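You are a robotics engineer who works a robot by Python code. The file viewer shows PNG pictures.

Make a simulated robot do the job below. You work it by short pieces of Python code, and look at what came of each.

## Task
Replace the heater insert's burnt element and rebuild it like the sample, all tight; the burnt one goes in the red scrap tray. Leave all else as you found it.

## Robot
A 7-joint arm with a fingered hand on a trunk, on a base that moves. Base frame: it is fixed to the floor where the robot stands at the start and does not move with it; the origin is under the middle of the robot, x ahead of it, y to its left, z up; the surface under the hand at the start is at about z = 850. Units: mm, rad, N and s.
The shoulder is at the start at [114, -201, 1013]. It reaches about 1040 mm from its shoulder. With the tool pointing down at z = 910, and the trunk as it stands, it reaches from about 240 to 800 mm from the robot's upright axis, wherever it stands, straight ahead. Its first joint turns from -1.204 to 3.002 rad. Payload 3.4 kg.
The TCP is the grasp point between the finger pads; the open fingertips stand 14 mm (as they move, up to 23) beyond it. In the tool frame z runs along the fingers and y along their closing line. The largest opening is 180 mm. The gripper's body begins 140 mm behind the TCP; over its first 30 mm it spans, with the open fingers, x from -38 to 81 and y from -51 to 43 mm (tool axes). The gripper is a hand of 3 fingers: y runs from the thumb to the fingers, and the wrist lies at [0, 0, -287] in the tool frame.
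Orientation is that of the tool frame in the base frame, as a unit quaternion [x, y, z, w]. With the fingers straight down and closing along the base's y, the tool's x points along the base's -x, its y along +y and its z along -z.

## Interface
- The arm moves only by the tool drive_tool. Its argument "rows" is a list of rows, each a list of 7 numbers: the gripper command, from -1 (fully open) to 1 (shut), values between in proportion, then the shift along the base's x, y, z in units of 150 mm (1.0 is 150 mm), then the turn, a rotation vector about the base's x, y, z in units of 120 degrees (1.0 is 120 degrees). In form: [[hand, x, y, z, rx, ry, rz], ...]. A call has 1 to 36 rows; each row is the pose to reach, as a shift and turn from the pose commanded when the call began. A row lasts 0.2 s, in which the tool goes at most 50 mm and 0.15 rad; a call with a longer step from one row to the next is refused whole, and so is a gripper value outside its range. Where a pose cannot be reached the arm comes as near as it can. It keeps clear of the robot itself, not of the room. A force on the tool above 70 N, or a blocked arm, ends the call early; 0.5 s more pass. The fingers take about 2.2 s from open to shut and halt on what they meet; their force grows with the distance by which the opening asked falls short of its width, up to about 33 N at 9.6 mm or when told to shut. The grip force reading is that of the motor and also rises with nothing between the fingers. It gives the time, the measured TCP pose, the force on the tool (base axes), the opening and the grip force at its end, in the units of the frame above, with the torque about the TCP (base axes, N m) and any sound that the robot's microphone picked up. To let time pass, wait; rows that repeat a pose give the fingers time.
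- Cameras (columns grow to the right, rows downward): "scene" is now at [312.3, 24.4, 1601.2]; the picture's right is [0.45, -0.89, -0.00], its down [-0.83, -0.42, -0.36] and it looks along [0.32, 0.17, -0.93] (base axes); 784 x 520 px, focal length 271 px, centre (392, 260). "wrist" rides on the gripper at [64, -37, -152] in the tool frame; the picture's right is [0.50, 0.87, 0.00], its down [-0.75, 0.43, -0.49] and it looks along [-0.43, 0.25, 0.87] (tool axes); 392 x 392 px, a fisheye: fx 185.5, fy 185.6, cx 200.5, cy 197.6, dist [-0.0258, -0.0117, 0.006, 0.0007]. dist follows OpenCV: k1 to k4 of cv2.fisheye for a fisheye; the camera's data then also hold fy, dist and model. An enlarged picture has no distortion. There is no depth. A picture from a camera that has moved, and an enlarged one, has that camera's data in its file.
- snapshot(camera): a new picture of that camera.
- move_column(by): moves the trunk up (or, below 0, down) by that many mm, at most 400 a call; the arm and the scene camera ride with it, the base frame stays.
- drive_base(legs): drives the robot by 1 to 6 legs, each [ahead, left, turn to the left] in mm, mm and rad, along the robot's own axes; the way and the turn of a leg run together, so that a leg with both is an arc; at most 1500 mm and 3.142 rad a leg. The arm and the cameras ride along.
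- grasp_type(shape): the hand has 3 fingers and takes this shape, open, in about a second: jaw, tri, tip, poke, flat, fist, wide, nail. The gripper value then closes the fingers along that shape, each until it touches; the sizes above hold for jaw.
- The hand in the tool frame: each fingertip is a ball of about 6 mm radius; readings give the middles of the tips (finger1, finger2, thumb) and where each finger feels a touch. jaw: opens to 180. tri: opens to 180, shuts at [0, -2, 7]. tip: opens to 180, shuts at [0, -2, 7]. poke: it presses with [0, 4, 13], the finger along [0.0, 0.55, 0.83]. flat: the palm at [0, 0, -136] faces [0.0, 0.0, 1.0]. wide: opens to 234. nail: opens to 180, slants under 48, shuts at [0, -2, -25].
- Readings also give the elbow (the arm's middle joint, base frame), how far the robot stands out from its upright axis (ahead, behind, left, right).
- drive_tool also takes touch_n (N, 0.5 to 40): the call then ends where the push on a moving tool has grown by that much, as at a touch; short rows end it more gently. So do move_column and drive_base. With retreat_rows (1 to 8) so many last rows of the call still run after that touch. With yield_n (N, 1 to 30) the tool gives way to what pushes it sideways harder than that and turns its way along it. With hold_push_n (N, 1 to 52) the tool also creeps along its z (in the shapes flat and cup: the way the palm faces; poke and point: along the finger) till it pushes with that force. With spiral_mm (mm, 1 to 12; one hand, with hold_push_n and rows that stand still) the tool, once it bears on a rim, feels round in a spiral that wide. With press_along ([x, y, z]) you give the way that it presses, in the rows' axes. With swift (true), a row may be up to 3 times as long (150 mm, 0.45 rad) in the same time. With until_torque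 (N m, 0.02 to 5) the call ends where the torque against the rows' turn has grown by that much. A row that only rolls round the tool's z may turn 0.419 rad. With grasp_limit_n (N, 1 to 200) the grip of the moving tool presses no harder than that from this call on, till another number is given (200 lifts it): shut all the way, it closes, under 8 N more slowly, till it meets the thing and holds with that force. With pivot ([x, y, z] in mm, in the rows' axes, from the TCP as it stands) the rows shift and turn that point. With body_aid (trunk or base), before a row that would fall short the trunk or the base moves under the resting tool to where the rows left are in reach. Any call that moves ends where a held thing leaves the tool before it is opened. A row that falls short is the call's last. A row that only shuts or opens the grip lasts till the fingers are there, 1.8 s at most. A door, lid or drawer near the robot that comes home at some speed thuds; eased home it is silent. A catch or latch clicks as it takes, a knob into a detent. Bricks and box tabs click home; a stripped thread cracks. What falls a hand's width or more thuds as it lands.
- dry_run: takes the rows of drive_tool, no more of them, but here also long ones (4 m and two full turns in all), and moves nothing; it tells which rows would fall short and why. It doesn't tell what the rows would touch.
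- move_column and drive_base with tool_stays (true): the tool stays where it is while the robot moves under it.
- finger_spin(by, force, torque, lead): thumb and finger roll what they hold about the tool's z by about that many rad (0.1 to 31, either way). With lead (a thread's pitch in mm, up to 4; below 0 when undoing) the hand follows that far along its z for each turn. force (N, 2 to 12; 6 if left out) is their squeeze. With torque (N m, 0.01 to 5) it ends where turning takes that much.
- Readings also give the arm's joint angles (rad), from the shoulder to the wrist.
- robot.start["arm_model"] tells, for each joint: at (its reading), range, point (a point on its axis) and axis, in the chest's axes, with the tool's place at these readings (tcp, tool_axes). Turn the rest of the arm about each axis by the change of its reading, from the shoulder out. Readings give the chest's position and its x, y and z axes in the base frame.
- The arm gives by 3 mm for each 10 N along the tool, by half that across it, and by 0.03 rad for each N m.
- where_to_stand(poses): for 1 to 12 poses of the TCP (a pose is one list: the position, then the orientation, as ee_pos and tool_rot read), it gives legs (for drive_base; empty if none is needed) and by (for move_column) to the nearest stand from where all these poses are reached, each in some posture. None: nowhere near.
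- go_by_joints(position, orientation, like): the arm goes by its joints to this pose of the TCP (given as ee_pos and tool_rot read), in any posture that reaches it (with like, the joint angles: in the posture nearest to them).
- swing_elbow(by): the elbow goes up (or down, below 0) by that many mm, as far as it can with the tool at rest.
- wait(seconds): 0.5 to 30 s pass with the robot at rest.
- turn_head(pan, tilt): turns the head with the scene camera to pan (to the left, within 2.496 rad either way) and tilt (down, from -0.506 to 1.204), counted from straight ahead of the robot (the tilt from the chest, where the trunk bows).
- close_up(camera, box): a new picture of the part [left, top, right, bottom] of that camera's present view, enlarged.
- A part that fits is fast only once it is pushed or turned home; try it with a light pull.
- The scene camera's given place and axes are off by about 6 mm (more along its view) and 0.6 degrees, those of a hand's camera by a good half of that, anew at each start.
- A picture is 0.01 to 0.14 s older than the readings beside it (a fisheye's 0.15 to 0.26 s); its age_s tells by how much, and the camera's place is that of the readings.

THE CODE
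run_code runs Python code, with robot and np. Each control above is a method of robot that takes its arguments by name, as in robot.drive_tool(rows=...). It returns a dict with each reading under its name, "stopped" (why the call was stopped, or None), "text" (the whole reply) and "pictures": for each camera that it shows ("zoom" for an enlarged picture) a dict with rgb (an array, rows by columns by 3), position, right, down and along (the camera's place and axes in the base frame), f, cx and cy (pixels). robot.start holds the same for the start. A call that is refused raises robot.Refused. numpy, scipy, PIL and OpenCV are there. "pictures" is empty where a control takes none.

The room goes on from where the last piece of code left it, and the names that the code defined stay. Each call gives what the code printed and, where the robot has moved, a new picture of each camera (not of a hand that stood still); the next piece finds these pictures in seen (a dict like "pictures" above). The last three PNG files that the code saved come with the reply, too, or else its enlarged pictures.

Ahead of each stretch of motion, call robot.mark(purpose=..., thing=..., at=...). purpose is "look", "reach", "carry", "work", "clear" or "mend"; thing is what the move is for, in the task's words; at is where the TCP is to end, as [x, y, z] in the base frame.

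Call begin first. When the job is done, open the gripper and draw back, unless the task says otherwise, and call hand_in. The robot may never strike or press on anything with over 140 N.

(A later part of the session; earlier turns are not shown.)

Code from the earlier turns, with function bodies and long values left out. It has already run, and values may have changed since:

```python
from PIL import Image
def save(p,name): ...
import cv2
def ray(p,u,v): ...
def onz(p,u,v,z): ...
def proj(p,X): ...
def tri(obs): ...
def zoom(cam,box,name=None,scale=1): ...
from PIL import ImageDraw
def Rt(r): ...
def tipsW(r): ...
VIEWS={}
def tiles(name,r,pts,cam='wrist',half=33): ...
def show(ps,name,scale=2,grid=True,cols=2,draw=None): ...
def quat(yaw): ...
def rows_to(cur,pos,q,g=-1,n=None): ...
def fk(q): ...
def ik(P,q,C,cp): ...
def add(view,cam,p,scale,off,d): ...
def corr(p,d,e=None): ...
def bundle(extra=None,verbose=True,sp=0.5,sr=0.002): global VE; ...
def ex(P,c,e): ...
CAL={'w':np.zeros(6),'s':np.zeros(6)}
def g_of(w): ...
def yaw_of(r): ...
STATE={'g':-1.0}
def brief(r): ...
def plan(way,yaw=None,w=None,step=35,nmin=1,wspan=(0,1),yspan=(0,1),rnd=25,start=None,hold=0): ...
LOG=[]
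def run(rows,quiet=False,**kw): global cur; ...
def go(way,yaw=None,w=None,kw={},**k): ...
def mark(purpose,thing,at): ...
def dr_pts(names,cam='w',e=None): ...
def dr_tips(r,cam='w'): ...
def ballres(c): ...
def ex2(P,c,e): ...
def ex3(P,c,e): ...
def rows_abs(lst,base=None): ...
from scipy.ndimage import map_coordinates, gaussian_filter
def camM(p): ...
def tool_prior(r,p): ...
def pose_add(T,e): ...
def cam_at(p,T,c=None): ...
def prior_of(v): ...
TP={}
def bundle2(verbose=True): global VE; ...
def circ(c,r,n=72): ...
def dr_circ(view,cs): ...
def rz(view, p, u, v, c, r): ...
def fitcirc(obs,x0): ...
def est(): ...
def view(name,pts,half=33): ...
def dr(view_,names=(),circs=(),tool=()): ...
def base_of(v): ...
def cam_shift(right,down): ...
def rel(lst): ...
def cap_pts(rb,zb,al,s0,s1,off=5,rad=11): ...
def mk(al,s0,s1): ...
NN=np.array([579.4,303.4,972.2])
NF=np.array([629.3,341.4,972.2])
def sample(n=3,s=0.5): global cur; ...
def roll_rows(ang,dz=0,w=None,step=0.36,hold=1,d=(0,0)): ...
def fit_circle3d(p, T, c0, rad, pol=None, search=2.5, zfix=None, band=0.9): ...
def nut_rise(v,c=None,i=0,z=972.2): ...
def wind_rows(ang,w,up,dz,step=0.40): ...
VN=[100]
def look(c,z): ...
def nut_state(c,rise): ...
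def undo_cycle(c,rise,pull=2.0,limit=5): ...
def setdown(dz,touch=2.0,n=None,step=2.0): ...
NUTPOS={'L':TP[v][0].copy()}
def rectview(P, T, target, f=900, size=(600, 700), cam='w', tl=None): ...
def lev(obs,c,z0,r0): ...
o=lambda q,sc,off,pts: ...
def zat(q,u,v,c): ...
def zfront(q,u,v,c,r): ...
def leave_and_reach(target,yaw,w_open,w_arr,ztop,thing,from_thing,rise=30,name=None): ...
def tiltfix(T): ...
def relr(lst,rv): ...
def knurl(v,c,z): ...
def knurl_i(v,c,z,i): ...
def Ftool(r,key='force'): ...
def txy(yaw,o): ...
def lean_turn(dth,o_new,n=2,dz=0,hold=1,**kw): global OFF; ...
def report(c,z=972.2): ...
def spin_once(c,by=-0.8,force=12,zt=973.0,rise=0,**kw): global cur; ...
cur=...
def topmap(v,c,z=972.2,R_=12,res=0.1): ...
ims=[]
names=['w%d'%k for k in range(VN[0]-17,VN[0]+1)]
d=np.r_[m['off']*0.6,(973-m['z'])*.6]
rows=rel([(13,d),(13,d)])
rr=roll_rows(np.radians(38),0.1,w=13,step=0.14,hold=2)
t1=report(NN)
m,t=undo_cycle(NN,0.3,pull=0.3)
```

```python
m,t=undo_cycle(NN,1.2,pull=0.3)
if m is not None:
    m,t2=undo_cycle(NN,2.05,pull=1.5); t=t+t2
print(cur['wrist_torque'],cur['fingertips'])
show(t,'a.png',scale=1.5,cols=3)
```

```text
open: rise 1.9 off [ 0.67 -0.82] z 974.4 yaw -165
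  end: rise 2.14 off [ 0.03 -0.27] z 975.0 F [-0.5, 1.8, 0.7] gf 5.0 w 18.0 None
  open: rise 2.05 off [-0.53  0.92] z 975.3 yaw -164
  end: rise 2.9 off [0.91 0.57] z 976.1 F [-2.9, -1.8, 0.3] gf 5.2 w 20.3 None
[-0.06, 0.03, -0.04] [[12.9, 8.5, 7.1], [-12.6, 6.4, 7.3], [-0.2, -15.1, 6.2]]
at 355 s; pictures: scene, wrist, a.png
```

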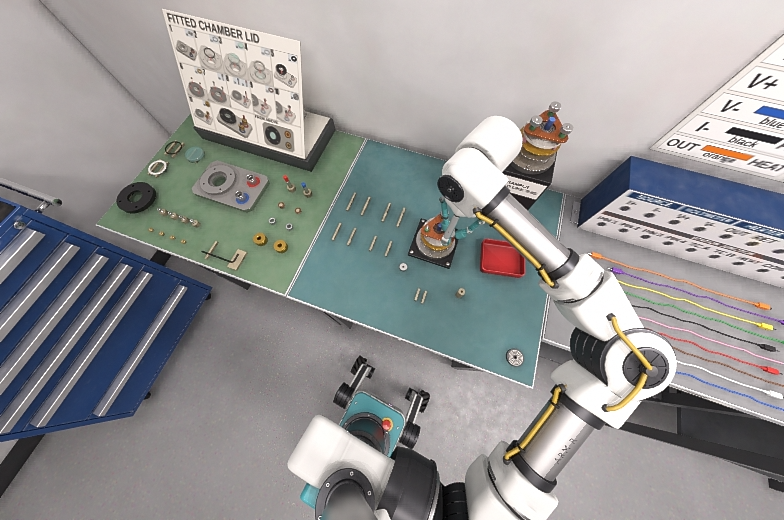

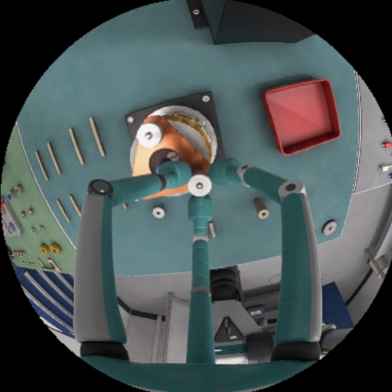

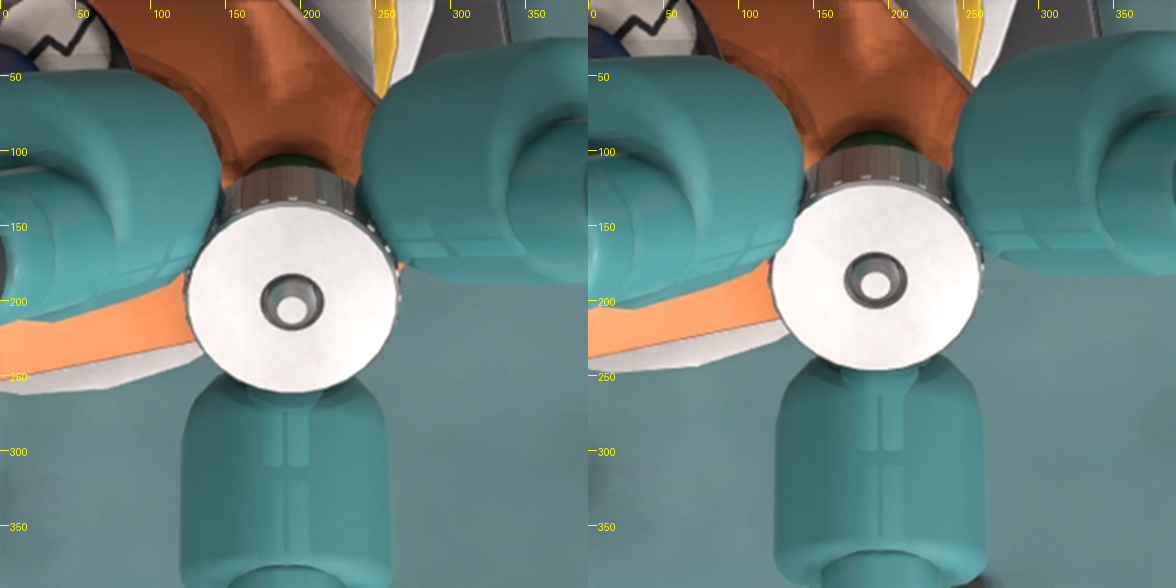

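```python
m,t=undo_cycle(NN,2.9,pull=3)
print(cur['wrist_torque'],cur['fingertips'],cur['force'])
show(t,'a.png',scale=1.5,cols=3)
for r in LOG[:62]:
    if 130<r['t']<200: print(r['t'],r['ee_pos'],'yaw %.0f'%np.degrees(yaw_of(r)),r['force'],r['width'],r['gripper_force'],r['stopped'])
```

```text
open: rise 2.55 off [-0.16 -0.07] z 976.6 yaw -164
  end: rise 3.3 off [-0.16  0.16] z 979.0 F [1.7, -1.7, -6.0] gf 4.6 w 16.6 None
[-0.03, 0.0, -0.01] [[13.0, 6.4, 8.2], [-12.8, 7.1, 7.1], [-0.5, -14.5, 6.7]] [1.7, -1.7, -6.0]
131.8 [573.2, 366.4, 972.8] yaw 145 [1.2, 0.4, 0.3] 13.8 1.1 None
134.3 [572.4, 366.0, 975.8] yaw 145 [1.1, 0.2, -0.5] 13.9 0.6 None
138.9 [571.2, 364.7, 973.5] yaw -165 [0.4, -0.5, -0.6] 27.7 0.1 None
139.9 [571.0, 365.2, 973.1] yaw -165 [1.1, -0.7, -0.7] 20.5 3.8 None
145.3 [571.4, 365.6, 975.3] yaw 145 [-0.1, -2.8, 1.5] 14.1 1.6 None
150.3 [571.2, 366.9, 973.5] yaw -165 [-0.1, 0.2, 0.6] 26.9 0.1 None
155.3 [571.9, 366.2, 975.5] yaw 145 [0.9, 1.0, -0.7] 20.6 3.7 None
160.0 [571.7, 365.8, 974.8] yaw -165 [0.0, -0.1, -0.5] 25.7 0.0 None
165.0 [572.3, 365.9, 978.3] yaw 145 [1.8, -2.5, -2.2] 16.6 4.9 None
169.9 [572.4, 366.6, 977.0] yaw -165 [-0.8, -0.8, 0.1] 25.6 0.1 None
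175.1 [572.1, 366.5, 979.2] yaw 145 [3.8, 0.5, -1.4] 18.8 5.2 None
176.8 [570.9, 366.8, 1010.1] yaw 145 [0.7, -0.4, -0.1] 20.1 4.0 None
182.4 [478.3, 384.3, 876.1] yaw 10 [0.3, -0.9, -0.8] 18.4 3.6 None
184.4 [479.1, 385.5, 867.4] yaw 10 [-0.5, 0.5, 0.0] 18.4 4.4 stopped in row 7: the force on the tool changed by as much as was asked; the commanded pose now lies on the row's line, as far along as the tool got
185.6 [479.2, 385.5, 867.4] yaw 10 [0.6, 0.9, -0.4] 33.2 0.1 None
192.6 [577.8, 302.4, 968.9] yaw -143 [0.2, -0.2, 1.1] 35.4 0.0 None
194.6 [581.0, 303.5, 973.8] yaw -143 [0.5, 0.4, 0.3] 18.4 8.5 None
196.3 [581.3, 303.7, 974.2] yaw -133 [1.3, 3.4, -0.1] 18.6 8.1 None
at 365 s; pictures: scene, wrist, a.png
```

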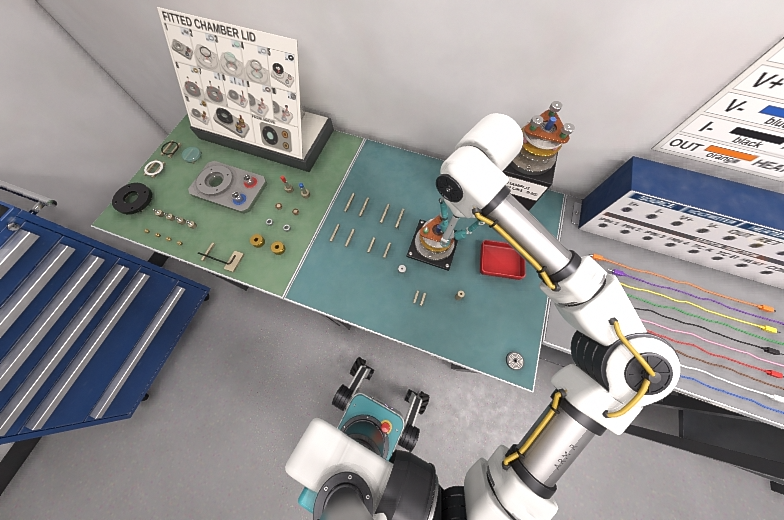

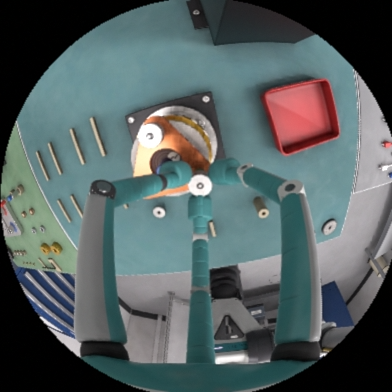

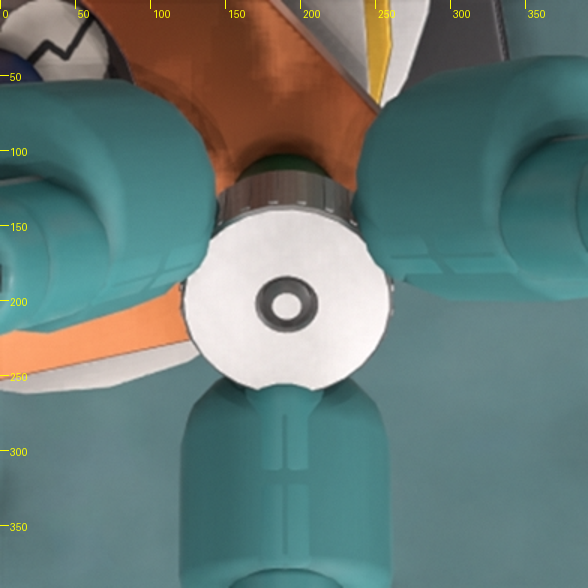

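```python
m,t=undo_cycle(NN,3.5,pull=3)
print(cur['wrist_torque'],cur['fingertips'],cur['force'])
show(t,'a.png',scale=1.5,cols=3)
```

```text
open: rise 3.14 off [0.59 0.58] z 977.9 yaw -165
  end: rise 6.55 off [-0.38 -0.42] z 981.1 F [0.6, -0.5, -0.5] gf 3.4 w 17.9 None
[-0.01, 0.01, -0.04] [[13.0, 7.7, 7.3], [-13.1, 6.5, 7.6], [0.2, -15.0, 7.1]] [0.6, -0.5, -0.5]
at 376 s; pictures: scene, wrist, a.png
```

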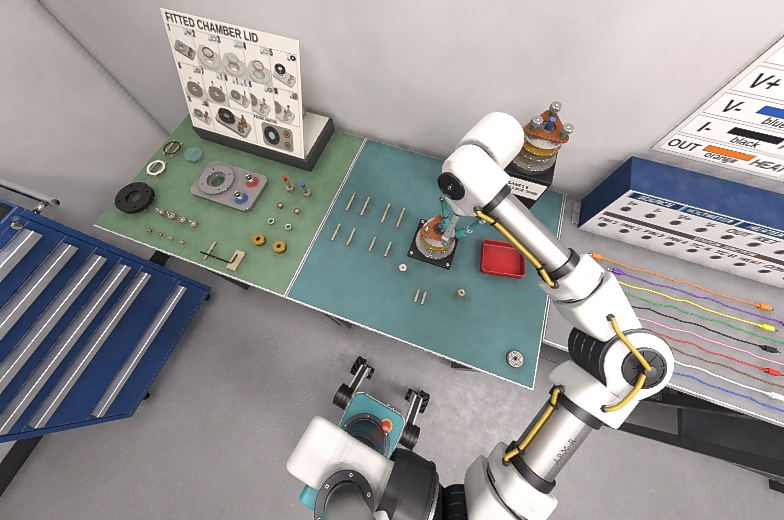

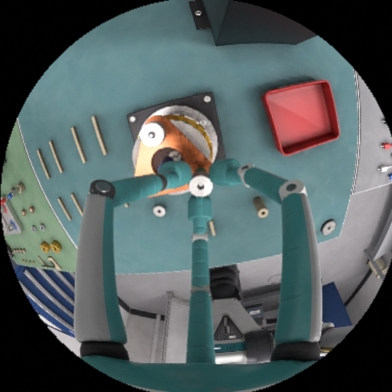

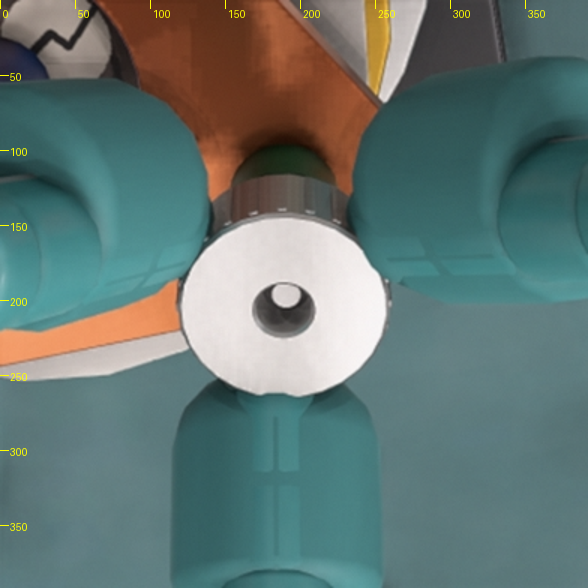

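```python
mark('carry','nut N',[428,380,869.5])
run(rel([(None,(0,0,z)) for z in (3,7,12,18,25)]),quiet=True,touch_n=8)
print(cur['stopped'],cur['force'],cur['gripper_force'],cur['width'])
if cur['stopped'] is None and cur['gripper_force']>2:
    p=np.array(cur['ee_pos'])
    rows=plan([[p[0]-15,p[1]+3,1015],[470,350,1005],[428,380,930],[428,380,878]],np.radians(30),None,rnd=35,hold=1,start=est())
    print(len(rows)); run(rows)
    v,t=look([428,380],872); show(t,'a.png',scale=1.5)
```

```text
None [0.2, -0.8, 0.0] 3.6 17.9
22
t 382.0 pos [427.3, 380.1, 876.5] yaw 30.1 tilt [-8.2 -0.1] F [0.1, 0.1, -0.1] T [0.0, 0.01, 0.03] w 18.5 gf 4.2 stop None
    fingertips: [[13.0, 7.7, 7.3], [-13.0, 7.6, 7.4], [0.2, -15.0, 7.1]]
    touch: [[9.2, 6.4, 6.6], [-9.0, 4.5, 6.9], [-0.3, -10.5, 7.1]]
    joints allow a turn about the tool's z of: [3.84, -2.793]
at 382 s; pictures: scene, wrist, a.png
```

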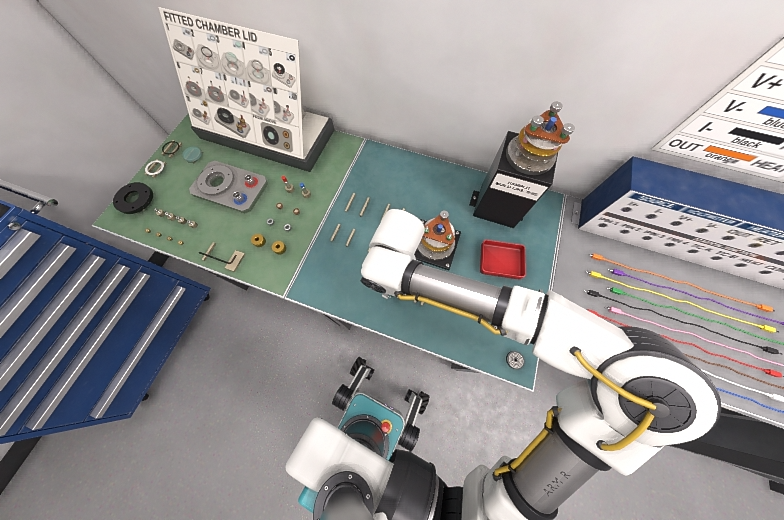

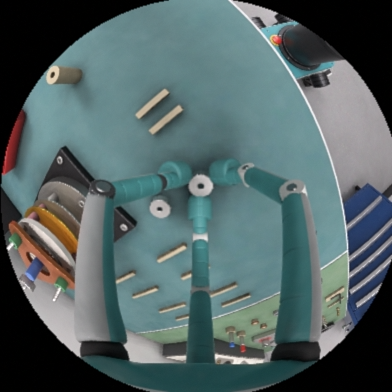

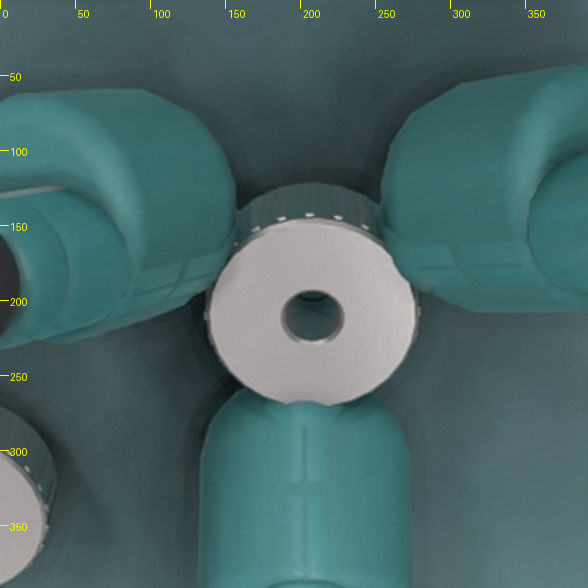

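```python
setdown(12,touch=2.0)
v,t=look(cur['ee_pos'],867); b=est(); NUTPOS['N']=np.array(b['ee_pos']); print(NUTPOS)
if cur['stopped']:
    b=est(); p=np.array(b['ee_pos'])
    mark('clear','nut N',p+[0,0,30]); run(rel([(34,(0,0,0))]),quiet=True)
    mark('reach','nut F',[*NF[:2],973])
    rows=plan([[*p[:2],960],[520,350,1020],[*NF[:2],1020],[*NF[:2],984]],np.radians(-45),35,rnd=30,yspan=(0.08,.85),start=b,hold=1); print(len(rows)); run(rows)
    m,t2=nut_state(NF,0); print(m); show(t+t2,'a.png',scale=1.5)
```

```text
t 384.0 pos [428.1, 380.4, 867.4] yaw 30.1 tilt [-8.2 -0.1] F [-0.3, 1.0, 0.4] T [0.02, -0.01, -0.02] w 18.6 gf 4.6 stop stopped in row 6: the force on the tool changed by as much as was asked; the commanded pose now lies on the row's line, as far along as the tool got
    fingertips: [[13.0, 7.7, 7.3], [-13.5, 8.3, 7.3], [0.2, -15.0, 7.1]]
    touch: [[8.2, 6.3, 7.0], [-8.9, 6.2, 7.5], [-0.4, -9.5, 6.6]]
    joints allow a turn about the tool's z of: [3.84, -2.793]
    stopped in row 6: the force on the tool changed by as much as was asked; the commanded pose now lies on the row's line, as far along as the tool got
{'L': array([479.06, 385.5 , 867.56]), 'N': array([428.15, 380.56, 866.75])}
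19
t 389.2 pos [629.4, 340.8, 981.7] yaw -45.3 tilt [ 1.1 -2.6] F [0.5, 0.7, 0.2] T [0.01, 0.01, -0.01] w 34.7 gf 0.1 stop None
    fingertips: [[20.3, 11.0, 7.4], [-21.4, 11.9, 7.8], [0.0, -23.1, 7.0]]
    joints allow a turn about the tool's z of: [2.967, -3.316]
{'rise': np.float64(-0.06), 'side': np.float64(-0.1), 'r1': np.float64(10.72), 'r2': np.float64(1.46), 'tip': array([628.91, 341.25]), 'off': array([-0.58,  0.34]), 'z': np.float64(983.2000386237393), 'v': 'w176'}
at 389 s; pictures: scene, wrist, a.png
```

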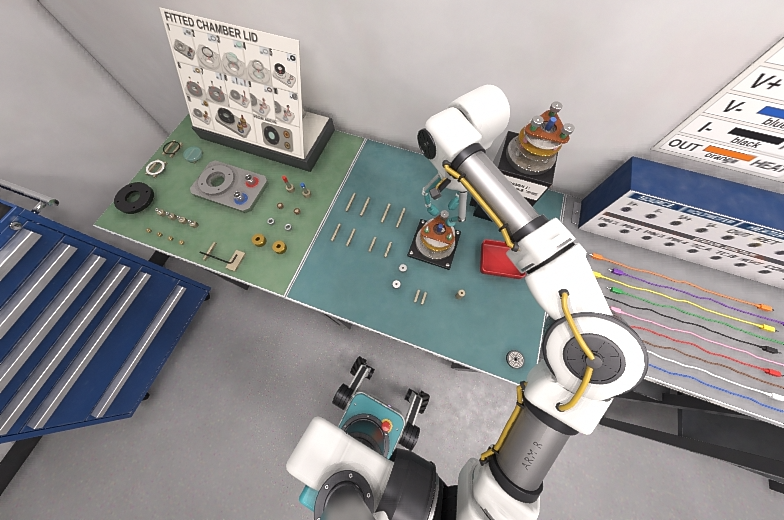

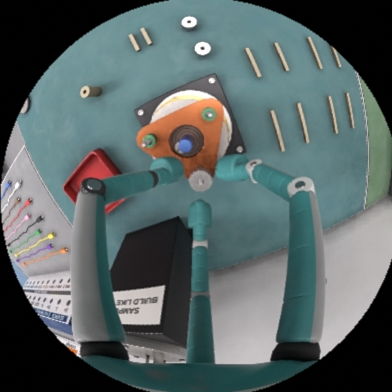

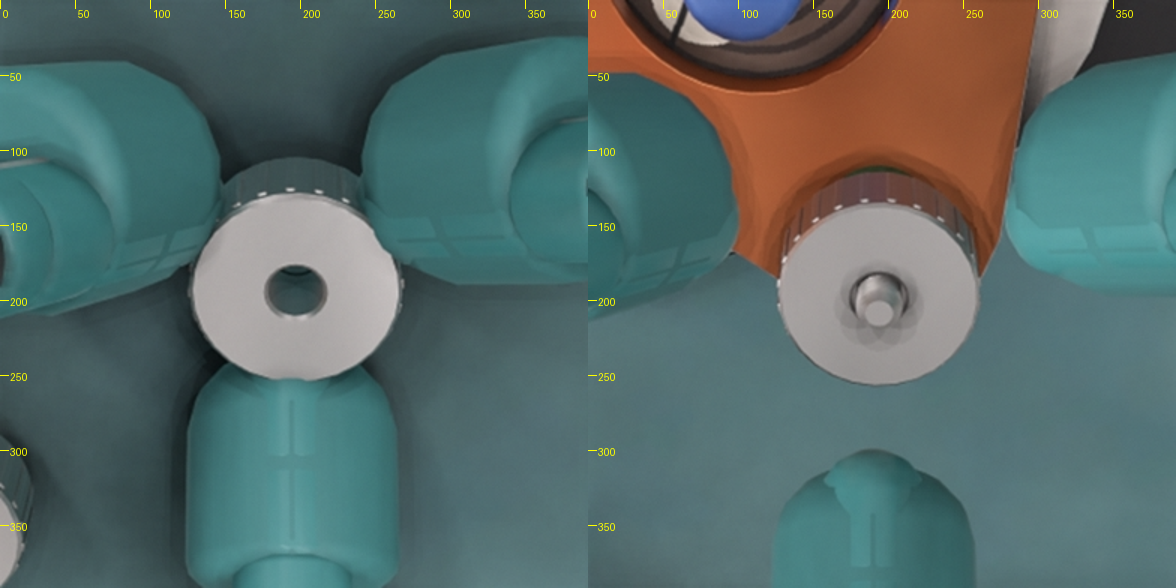

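```python
d=np.r_[m['off']*0.7,973-m['z']]
run(rel([(34,d*.5),(32,d),(28,d),(27,d)]),quiet=True)
m,t=nut_state(NF,0); print(m); t0=report(NF)
if np.linalg.norm(m['off'])<2 and abs(m['z']-973)<1.8:
    mark('work','nut F',[*NF[:2],973])
    d=np.r_[m['off']*0.6,(973-m['z'])*.6]
    rows=rel([(11,d),(11,d)]); rr=roll_rows(np.radians(36),0.0,w=11,step=0.14,hold=2)
    for r_ in rr: r_[1]+=d[0]/150; r_[2]+=d[1]/150; r_[3]+=d[2]/150
    run(rows+rr,grasp_limit_n=12)
    t1=report(NF); t=t+t1
show(t,'a.png',scale=1.5,cols=3)
```

```text
{'rise': np.float64(-0.2), 'side': np.float64(-0.11), 'r1': np.float64(10.82), 'r2': np.float64(1.48), 'tip': array([629.21, 341.59]), 'off': array([0.62, 0.44]), 'z': np.float64(973.9638303222107), 'v': 'w177'}
yaw -45.3 z 973.9 Tz -0.01 Ft [-0.1  0.6  0.8] gf 0.1 w 25.2 knurl 7.0 25.9 [[17.1, 10.4, 7.2], [-17.0, 9.5, 6.9], [0.1, -19.8, 8.1]] [] None
t 393.8 pos [629.8, 340.3, 973.4] yaw -9.3 tilt [-0.6 -8. ] F [2.9, -1.7, 0.0] T [0.03, 0.01, -0.23] w 17.6 gf 12.2 stop None
    mean force: [1.87, -1.1, 0.09]
    fingertips: [[9.7, 9.8, 7.3], [-13.2, 3.0, 6.3], [0.1, -13.2, 6.9]]
    touch: [[7.4, 8.6, 7.5], [-11.2, 3.4, 5.9], [0.2, -9.7, 6.0]]
    joints allow a turn about the tool's z of: [3.665, -2.793]
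yaw -9.3 z 973.4 Tz -0.23 Ft [-3.1 -1.2  0. ] gf 12.2 w 17.6 knurl 7.7 23.2 [[9.7, 9.8, 7.3], [-13.2, 3.0, 6.3], [0.1, -13.2, 6.9]] [] None
at 394 s; pictures: scene, wrist, a.png
```

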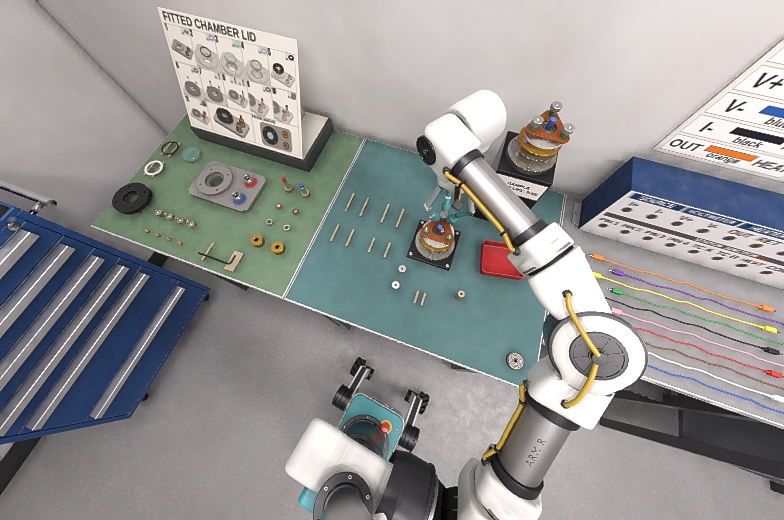

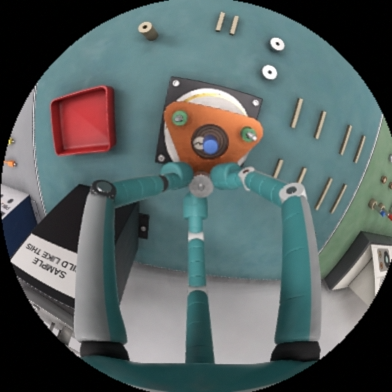

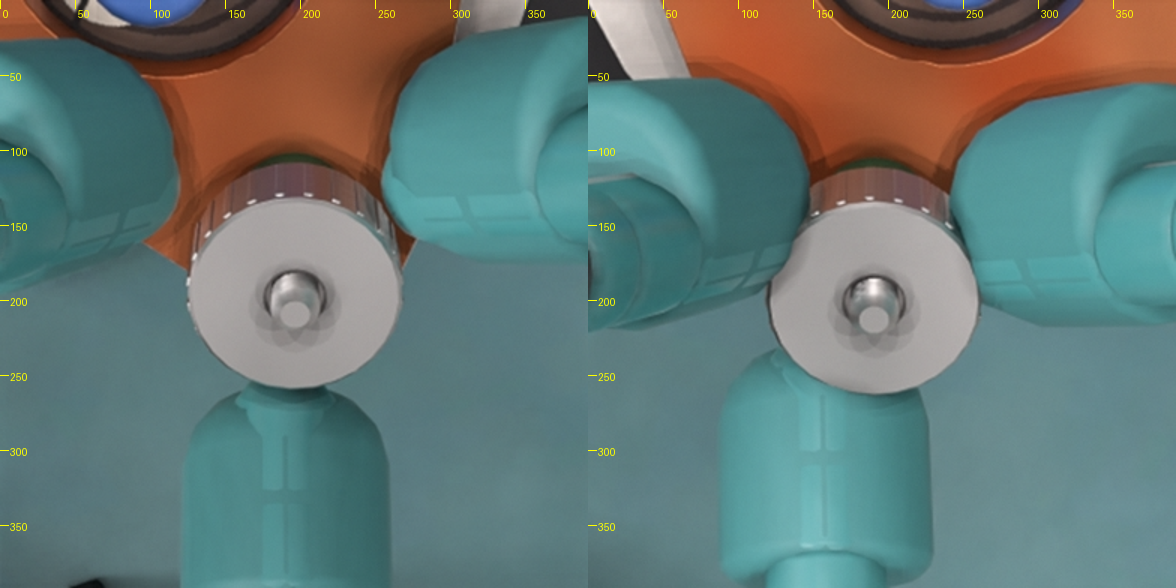

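```python
run(roll_rows(np.radians(9),0.0,w=11,step=0.1,hold=2))
t1=report(NF)
show(t1,'a.png',scale=1.5,cols=3)
```

```text
t 395.2 pos [631.1, 340.0, 972.1] yaw -0.1 tilt [-0. -4.] F [5.1, -2.5, 0.2] T [-0.02, -0.02, 0.05] w 16.5 gf 12.0 stop None
    mean force: [6.88, -2.23, 0.39]
    fingertips: [[14.9, -4.4, 5.2], [-6.2, 12.2, 5.9], [-0.6, -11.6, 6.3]]
    touch: [[11.8, -3.2, 5.5], [-4.1, 10.4, 6.5], [1.1, -7.9, 6.5]]
    joints allow a turn about the tool's z of: [3.84, -2.618]
yaw -0.1 z 972.1 Tz 0.05 Ft [-5.1 -2.5 -0.2] gf 12.0 w 16.5 knurl 7.8 6.1 [[14.9, -4.4, 5.2], [-6.2, 12.2, 5.9], [-0.6, -11.6, 6.3]] [] None
at 395 s; pictures: scene, wrist, a.png
```

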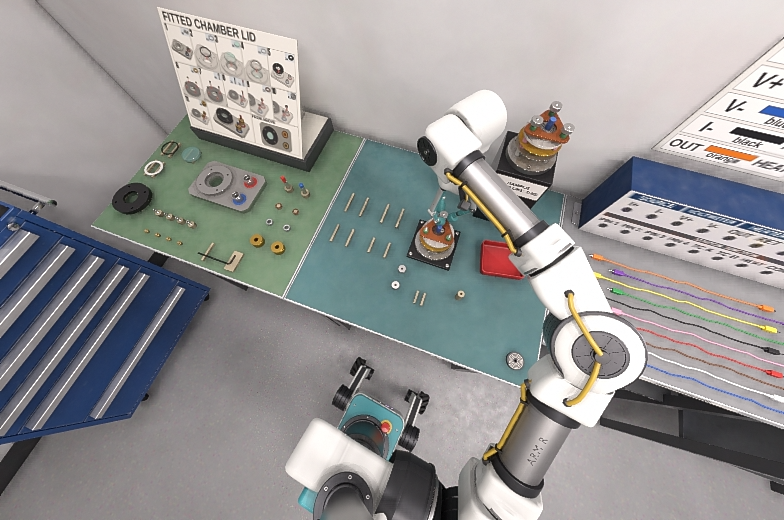

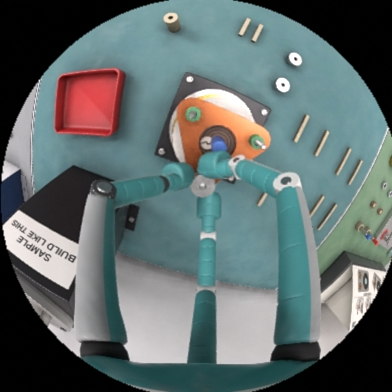

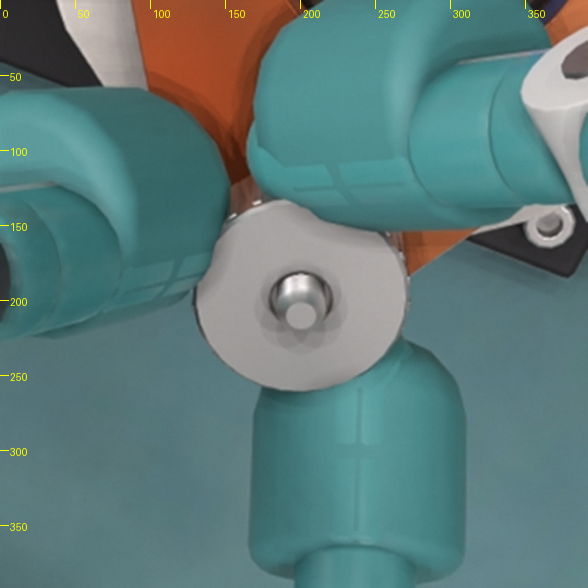

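```python
mark('mend','nut F',[*NF[:2],973])
run(relr([(34,(0,0,0)),(34,(0,0,0)),(26,(0,0,0)),(26,(0,0,0))],(0,0,-0.1)),quiet=True)
m,t=nut_state(NF,0); print(m,cur['fingertips'],cur['width'])
d=np.r_[m['off']*0.7,(973-m['z'])*.7]
if np.linalg.norm(d)>0.9:
    run(rel([(None,d),(None,d)]),quiet=True); m,t=nut_state(NF,0); print(m)
report(NF)
if np.linalg.norm(m['off'])<1.6:
    mark('work','nut F',[*NF[:2],973])
    r=robot.finger_spin(by=-2.4,force=12,torque=0.6); cur=r; LOG.append(r); STATE['g']=g_of(r['width']); brief(r)
    t=t+report(NF)
show(t,'a.png',scale=1.5,cols=3)
```

```text
{'rise': np.float64(-0.1), 'side': np.float64(0.02), 'r1': np.float64(10.82), 'r2': np.float64(1.5), 'tip': array([629.69, 341.13]), 'off': array([ 1.2 , -0.02]), 'z': np.float64(974.2449638259181), 'v': 'w181'} [[17.0, 9.1, 7.5], [-16.5, 10.0, 6.8], [-0.3, -19.5, 7.6]] 25.8
{'rise': np.float64(-0.04), 'side': np.float64(0.01), 'r1': np.float64(10.79), 'r2': np.float64(1.49), 'tip': array([629.98, 340.26]), 'off': array([0.18, 0.23]), 'z': np.float64(973.4884529547946), 'v': 'w182'}
yaw -5.7 z 973.0 Tz -0.01 Ft [0.  0.1 0.2] gf 0.1 w 25.9 knurl 0.5 28.9 [[16.8, 9.5, 6.8], [-16.5, 10.0, 6.8], [-0.3, -19.5, 7.6]] [] None
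t 414.3 pos [630.1, 340.3, 972.9] yaw 12.5 tilt [ 4.4 -3.5] F [-0.1, 0.1, 0.8] T [0.0, -0.01, 0.0] w 26.9 gf 0.1 stop None
    mean force: [-0.11, 0.16, -0.5]
    fingertips: [[17.5, 9.9, 6.8], [-17.2, 8.9, 8.5], [0.6, -18.7, 6.5]]
    fingers rolled: -2.409
    strokes: 3
yaw 12.5 z 972.9 Tz 0.0 Ft [ 0.1  0.1 -0.8] gf 0.1 w 26.9 knurl 3.3 28.5 [[17.5, 9.9, 6.8], [-17.2, 8.9, 8.5], [0.6, -18.7, 6.5]] [] None
at 414 s; pictures: scene, wrist, a.png
```

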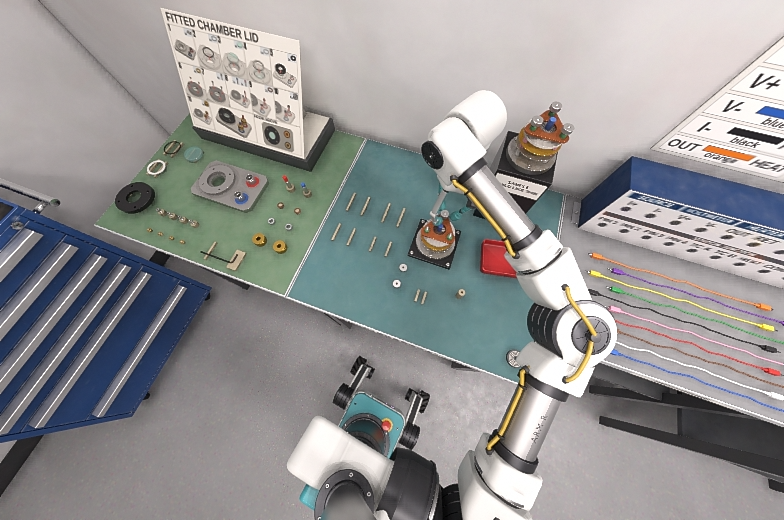

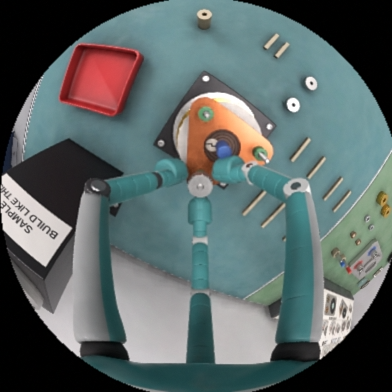

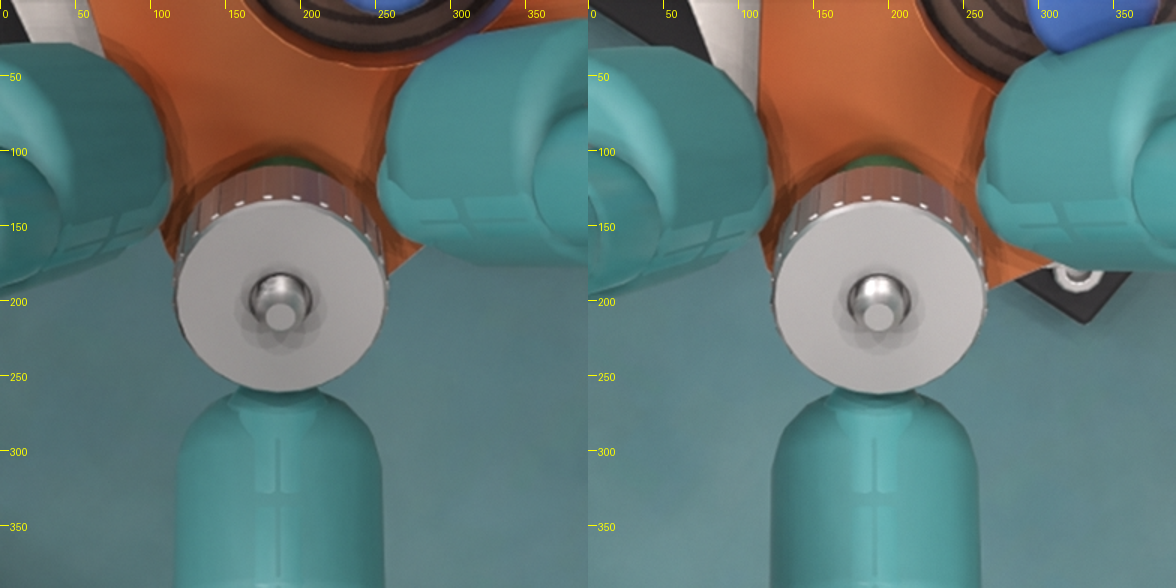

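```python
m,t=nut_state(NF,0); print(m)
d=np.r_[m['off']*0.6,(973-m['z'])*.6]
rows=rel([(13,d),(13,d)]); rr=roll_rows(np.radians(34),0.1,w=13,step=0.14,hold=2)
for r_ in rr: r_[1]+=d[0]/150; r_[2]+=d[1]/150; r_[3]+=d[2]/150
run(rows+rr,grasp_limit_n=10)
t1=report(NF)
show(t+t1,'a.png',scale=1.5,cols=3)
```

```text
{'rise': np.float64(0.17), 'side': np.float64(-0.03), 'r1': np.float64(10.82), 'r2': np.float64(1.48), 'tip': array([629.64, 341.33]), 'off': array([ 0.12, -0.07]), 'z': np.float64(973.671941364804), 'v': 'w185'}
t 417.1 pos [630.9, 340.3, 972.4] yaw 46.5 tilt [3.7 1.6] F [2.1, 0.5, 0.8] T [0.05, 0.02, 0.0] w 19.2 gf 10.4 stop None
    mean force: [1.1, 1.45, -0.3]
    fingertips: [[13.7, 6.8, 7.5], [-13.1, 6.8, 6.8], [0.5, -14.5, 6.0]]
    touch: [[10.0, 5.4, 7.4], [-8.9, 6.0, 6.8], [1.0, -10.5, 5.5]]
    joints allow a turn about the tool's z of: [4.538, -1.745]
yaw 46.5 z 972.4 Tz 0.0 Ft [-1.8 -1.2 -0.8] gf 10.4 w 19.2 knurl 4.6 25.2 [[13.7, 6.8, 7.5], [-13.1, 6.8, 6.8], [0.5, -14.5, 6.0]] [] None
at 417 s; pictures: scene, wrist, a.png
```

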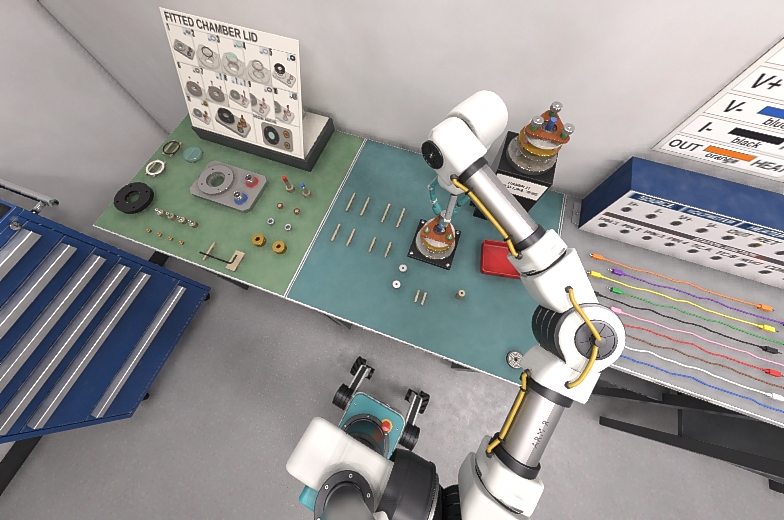

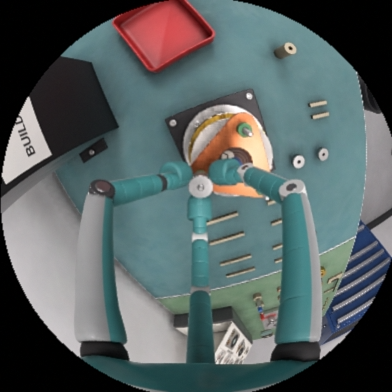

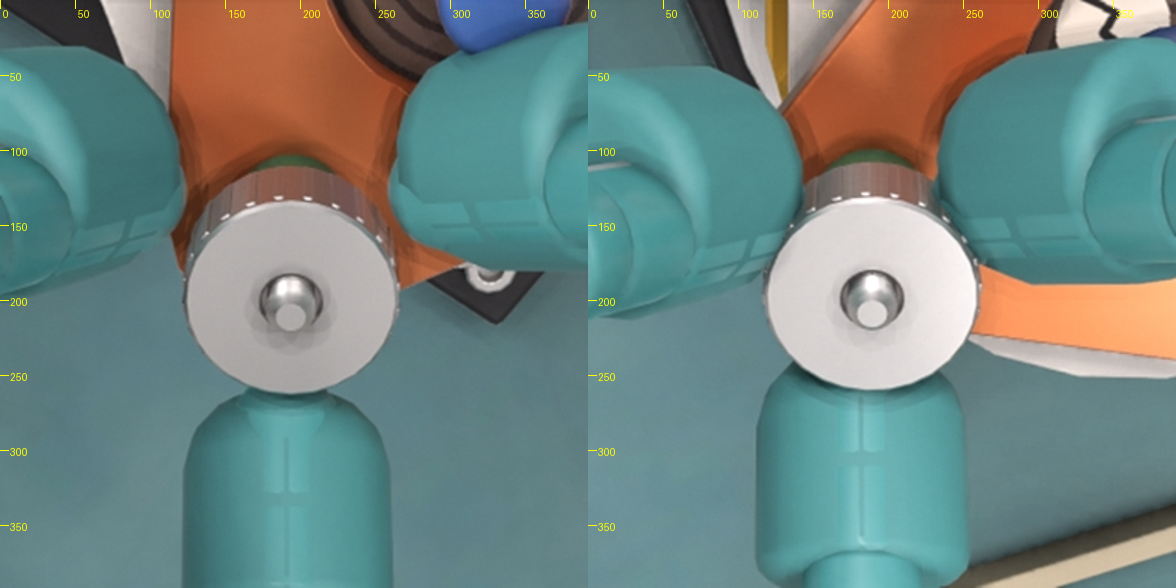

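```python
run(roll_rows(np.radians(98),0.4,w=14,step=0.3,hold=1),grasp_limit_n=5,quiet=True)
ts=[]
for rise in (0.55,1.4,2.25):
    m,t=undo_cycle(NF,rise,pull=0.4); ts+=t
    if m is None: break
print(cur['wrist_torque'],cur['fingertips'],cur['force'])
show(ts,'a.png',scale=1.5,cols=3)
```

```text
open: rise 1.25 off [-0.55  0.76] z 973.3 yaw -165
  end: rise 1.94 off [-0.18  0.7 ] z 974.3 F [-2.1, -0.8, -0.9] gf 3.5 w 20.3 None
  open: rise 1.74 off [-0.52  0.24] z 974.2 yaw -165
  end: rise 2.8 off [-0.54  0.07] z 975.1 F [3.6, 2.2, -0.5] gf 4.7 w 16.3 None
  open: rise 2.59 off [-0.56 -0.66] z 976.0 yaw -165
  end: rise 3.21 off [0.55 0.26] z 976.5 F [1.7, 1.0, 0.6] gf 3.2 w 19.5 None
[-0.01, -0.05, -0.03] [[12.5, 6.8, 6.4], [-12.9, 6.5, 7.3], [0.0, -16.7, 6.8]] [1.7, 1.0, 0.6]
at 449 s; pictures: scene, wrist, a.png
```

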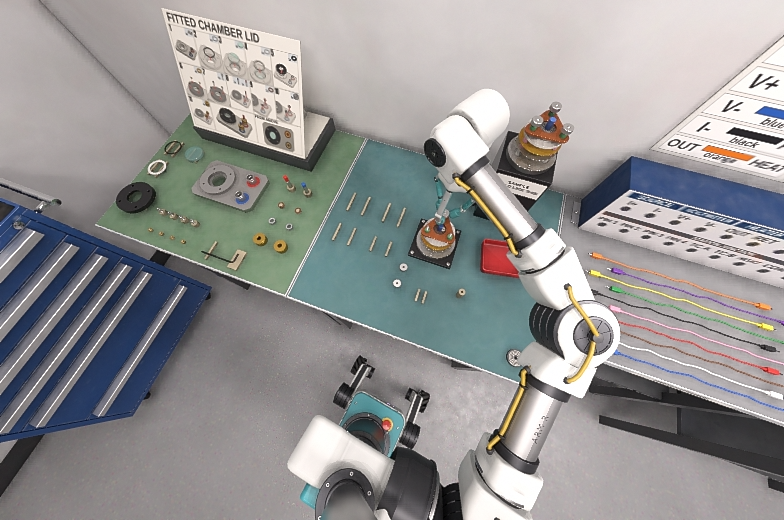

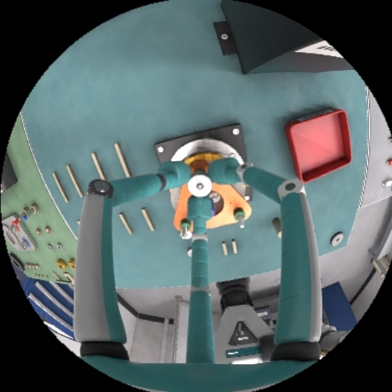

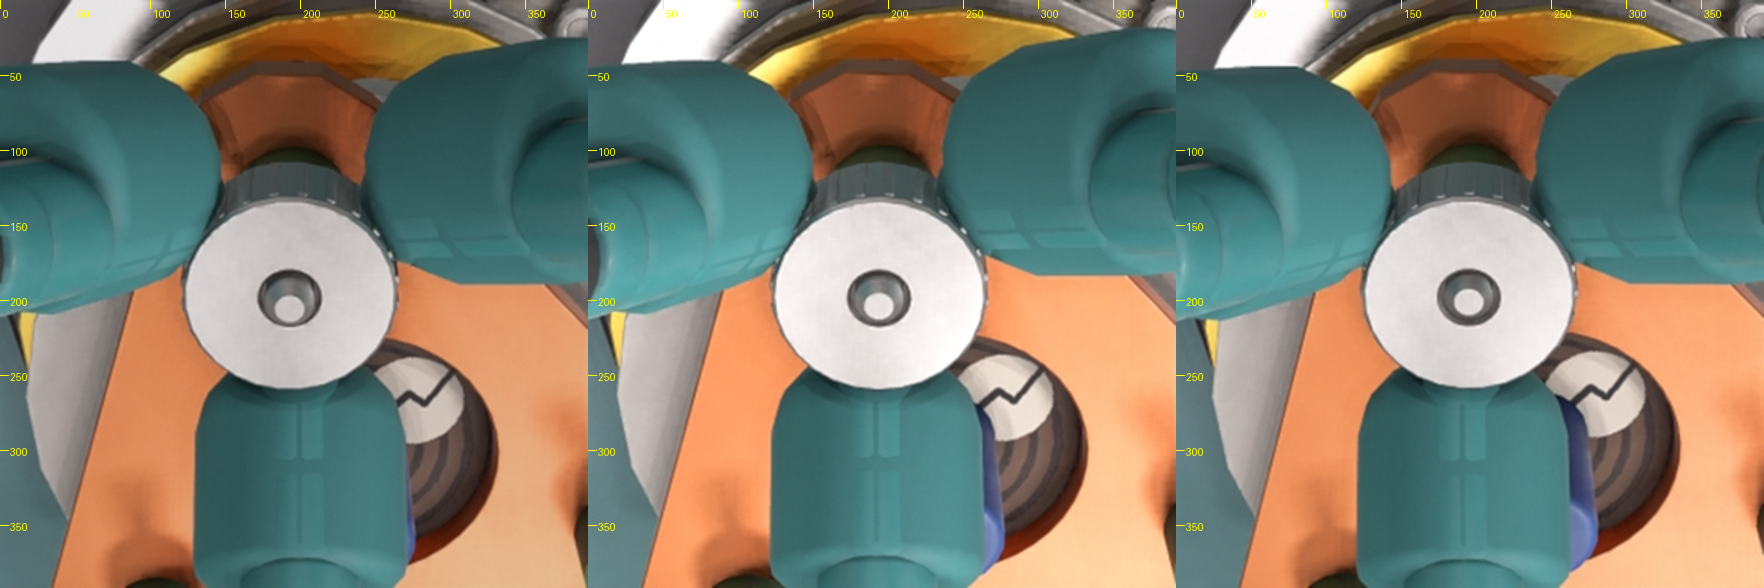

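```python
m,t=undo_cycle(NF,3.1,pull=3)
print(cur['wrist_torque'],cur['fingertips'],cur['force'])
show(t,'a.png',scale=1.5,cols=3)
```

```text
open: rise 2.74 off [0.18 0.89] z 976.2 yaw -166
  end: rise 6.43 off [ 0.54 -0.37] z 979.9 F [-0.3, 0.4, 0.1] gf 5.3 w 18.1 None
[0.02, -0.05, 0.02] [[14.4, 7.1, 6.8], [-12.4, 8.3, 6.8], [0.3, -14.3, 7.1]] [-0.3, 0.4, 0.1]
at 459 s; pictures: scene, wrist, a.png
```

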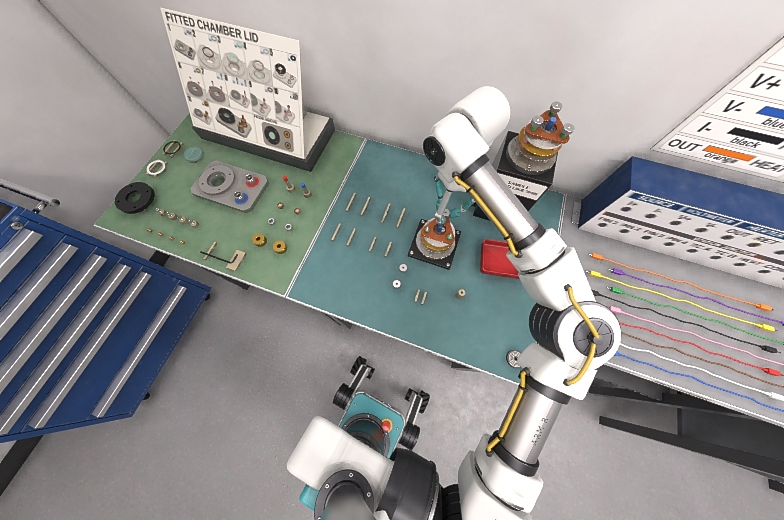

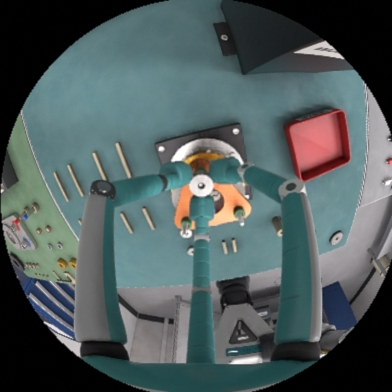

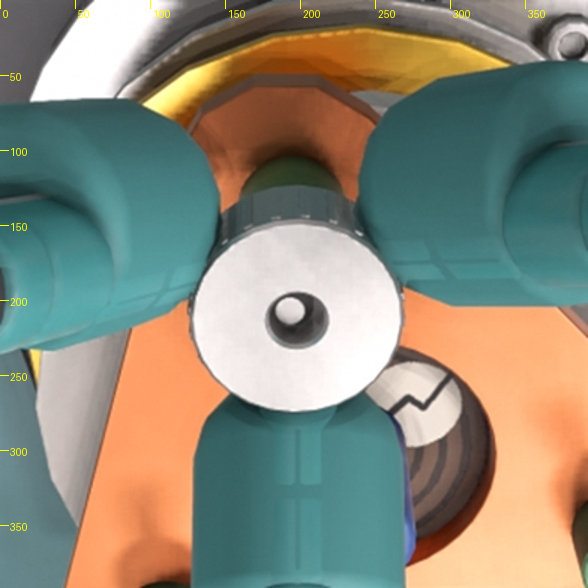

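```python
def ortho(q,rgb,x0,x1,y0,y1,z,res=0.5):
    xs=np.arange(x1,x0,-res); ys=np.arange(y1,y0,-res); Y,X=np.meshgrid(ys,xs)
    u=proj(q,np.stack([X.ravel(),Y.ravel(),0*X.ravel()+z],1)).reshape(*X.shape,2).astype(np.float32)-.5
    return cv2.remap(rgb,u[...,0],u[...,1],cv2.INTER_CUBIC)
def gridim(im,x1,y1,res,step=50):
    im=Image.fromarray(im); d=ImageDraw.Draw(im)
    for x in np.arange(np.floor(x1/step)*step,x1-im.height*res,-step): d.line([0,(x1-x)/res,10,(x1-x)/res],fill='yellow'); d.text((12,(x1-x)/res-5),'%d'%x,fill='yellow')
    for y in np.arange(np.floor(y1/step)*step,y1-im.width*res,-step): d.line([(y1-y)/res,0,(y1-y)/res,10],fill='yellow'); d.text(((y1-y)/res-8,12),'%d'%y,fill='yellow')
    return np.array(im)
P=VIEWS['w176']['P']; a=gridim(ortho(cam_at(P,TP['w176']),P['rgb'],320,720,250,680,858),720,680,.5)
z=zoom('scene',[310,170,500,330]); b=gridim(ortho(corr(z,CAL['s']),z['rgb'],320,720,250,680,858),720,680,.5)
Image.fromarray(np.hstack([a,b])).save('a.png')
```

```text
at 459 s; pictures: a.png
```

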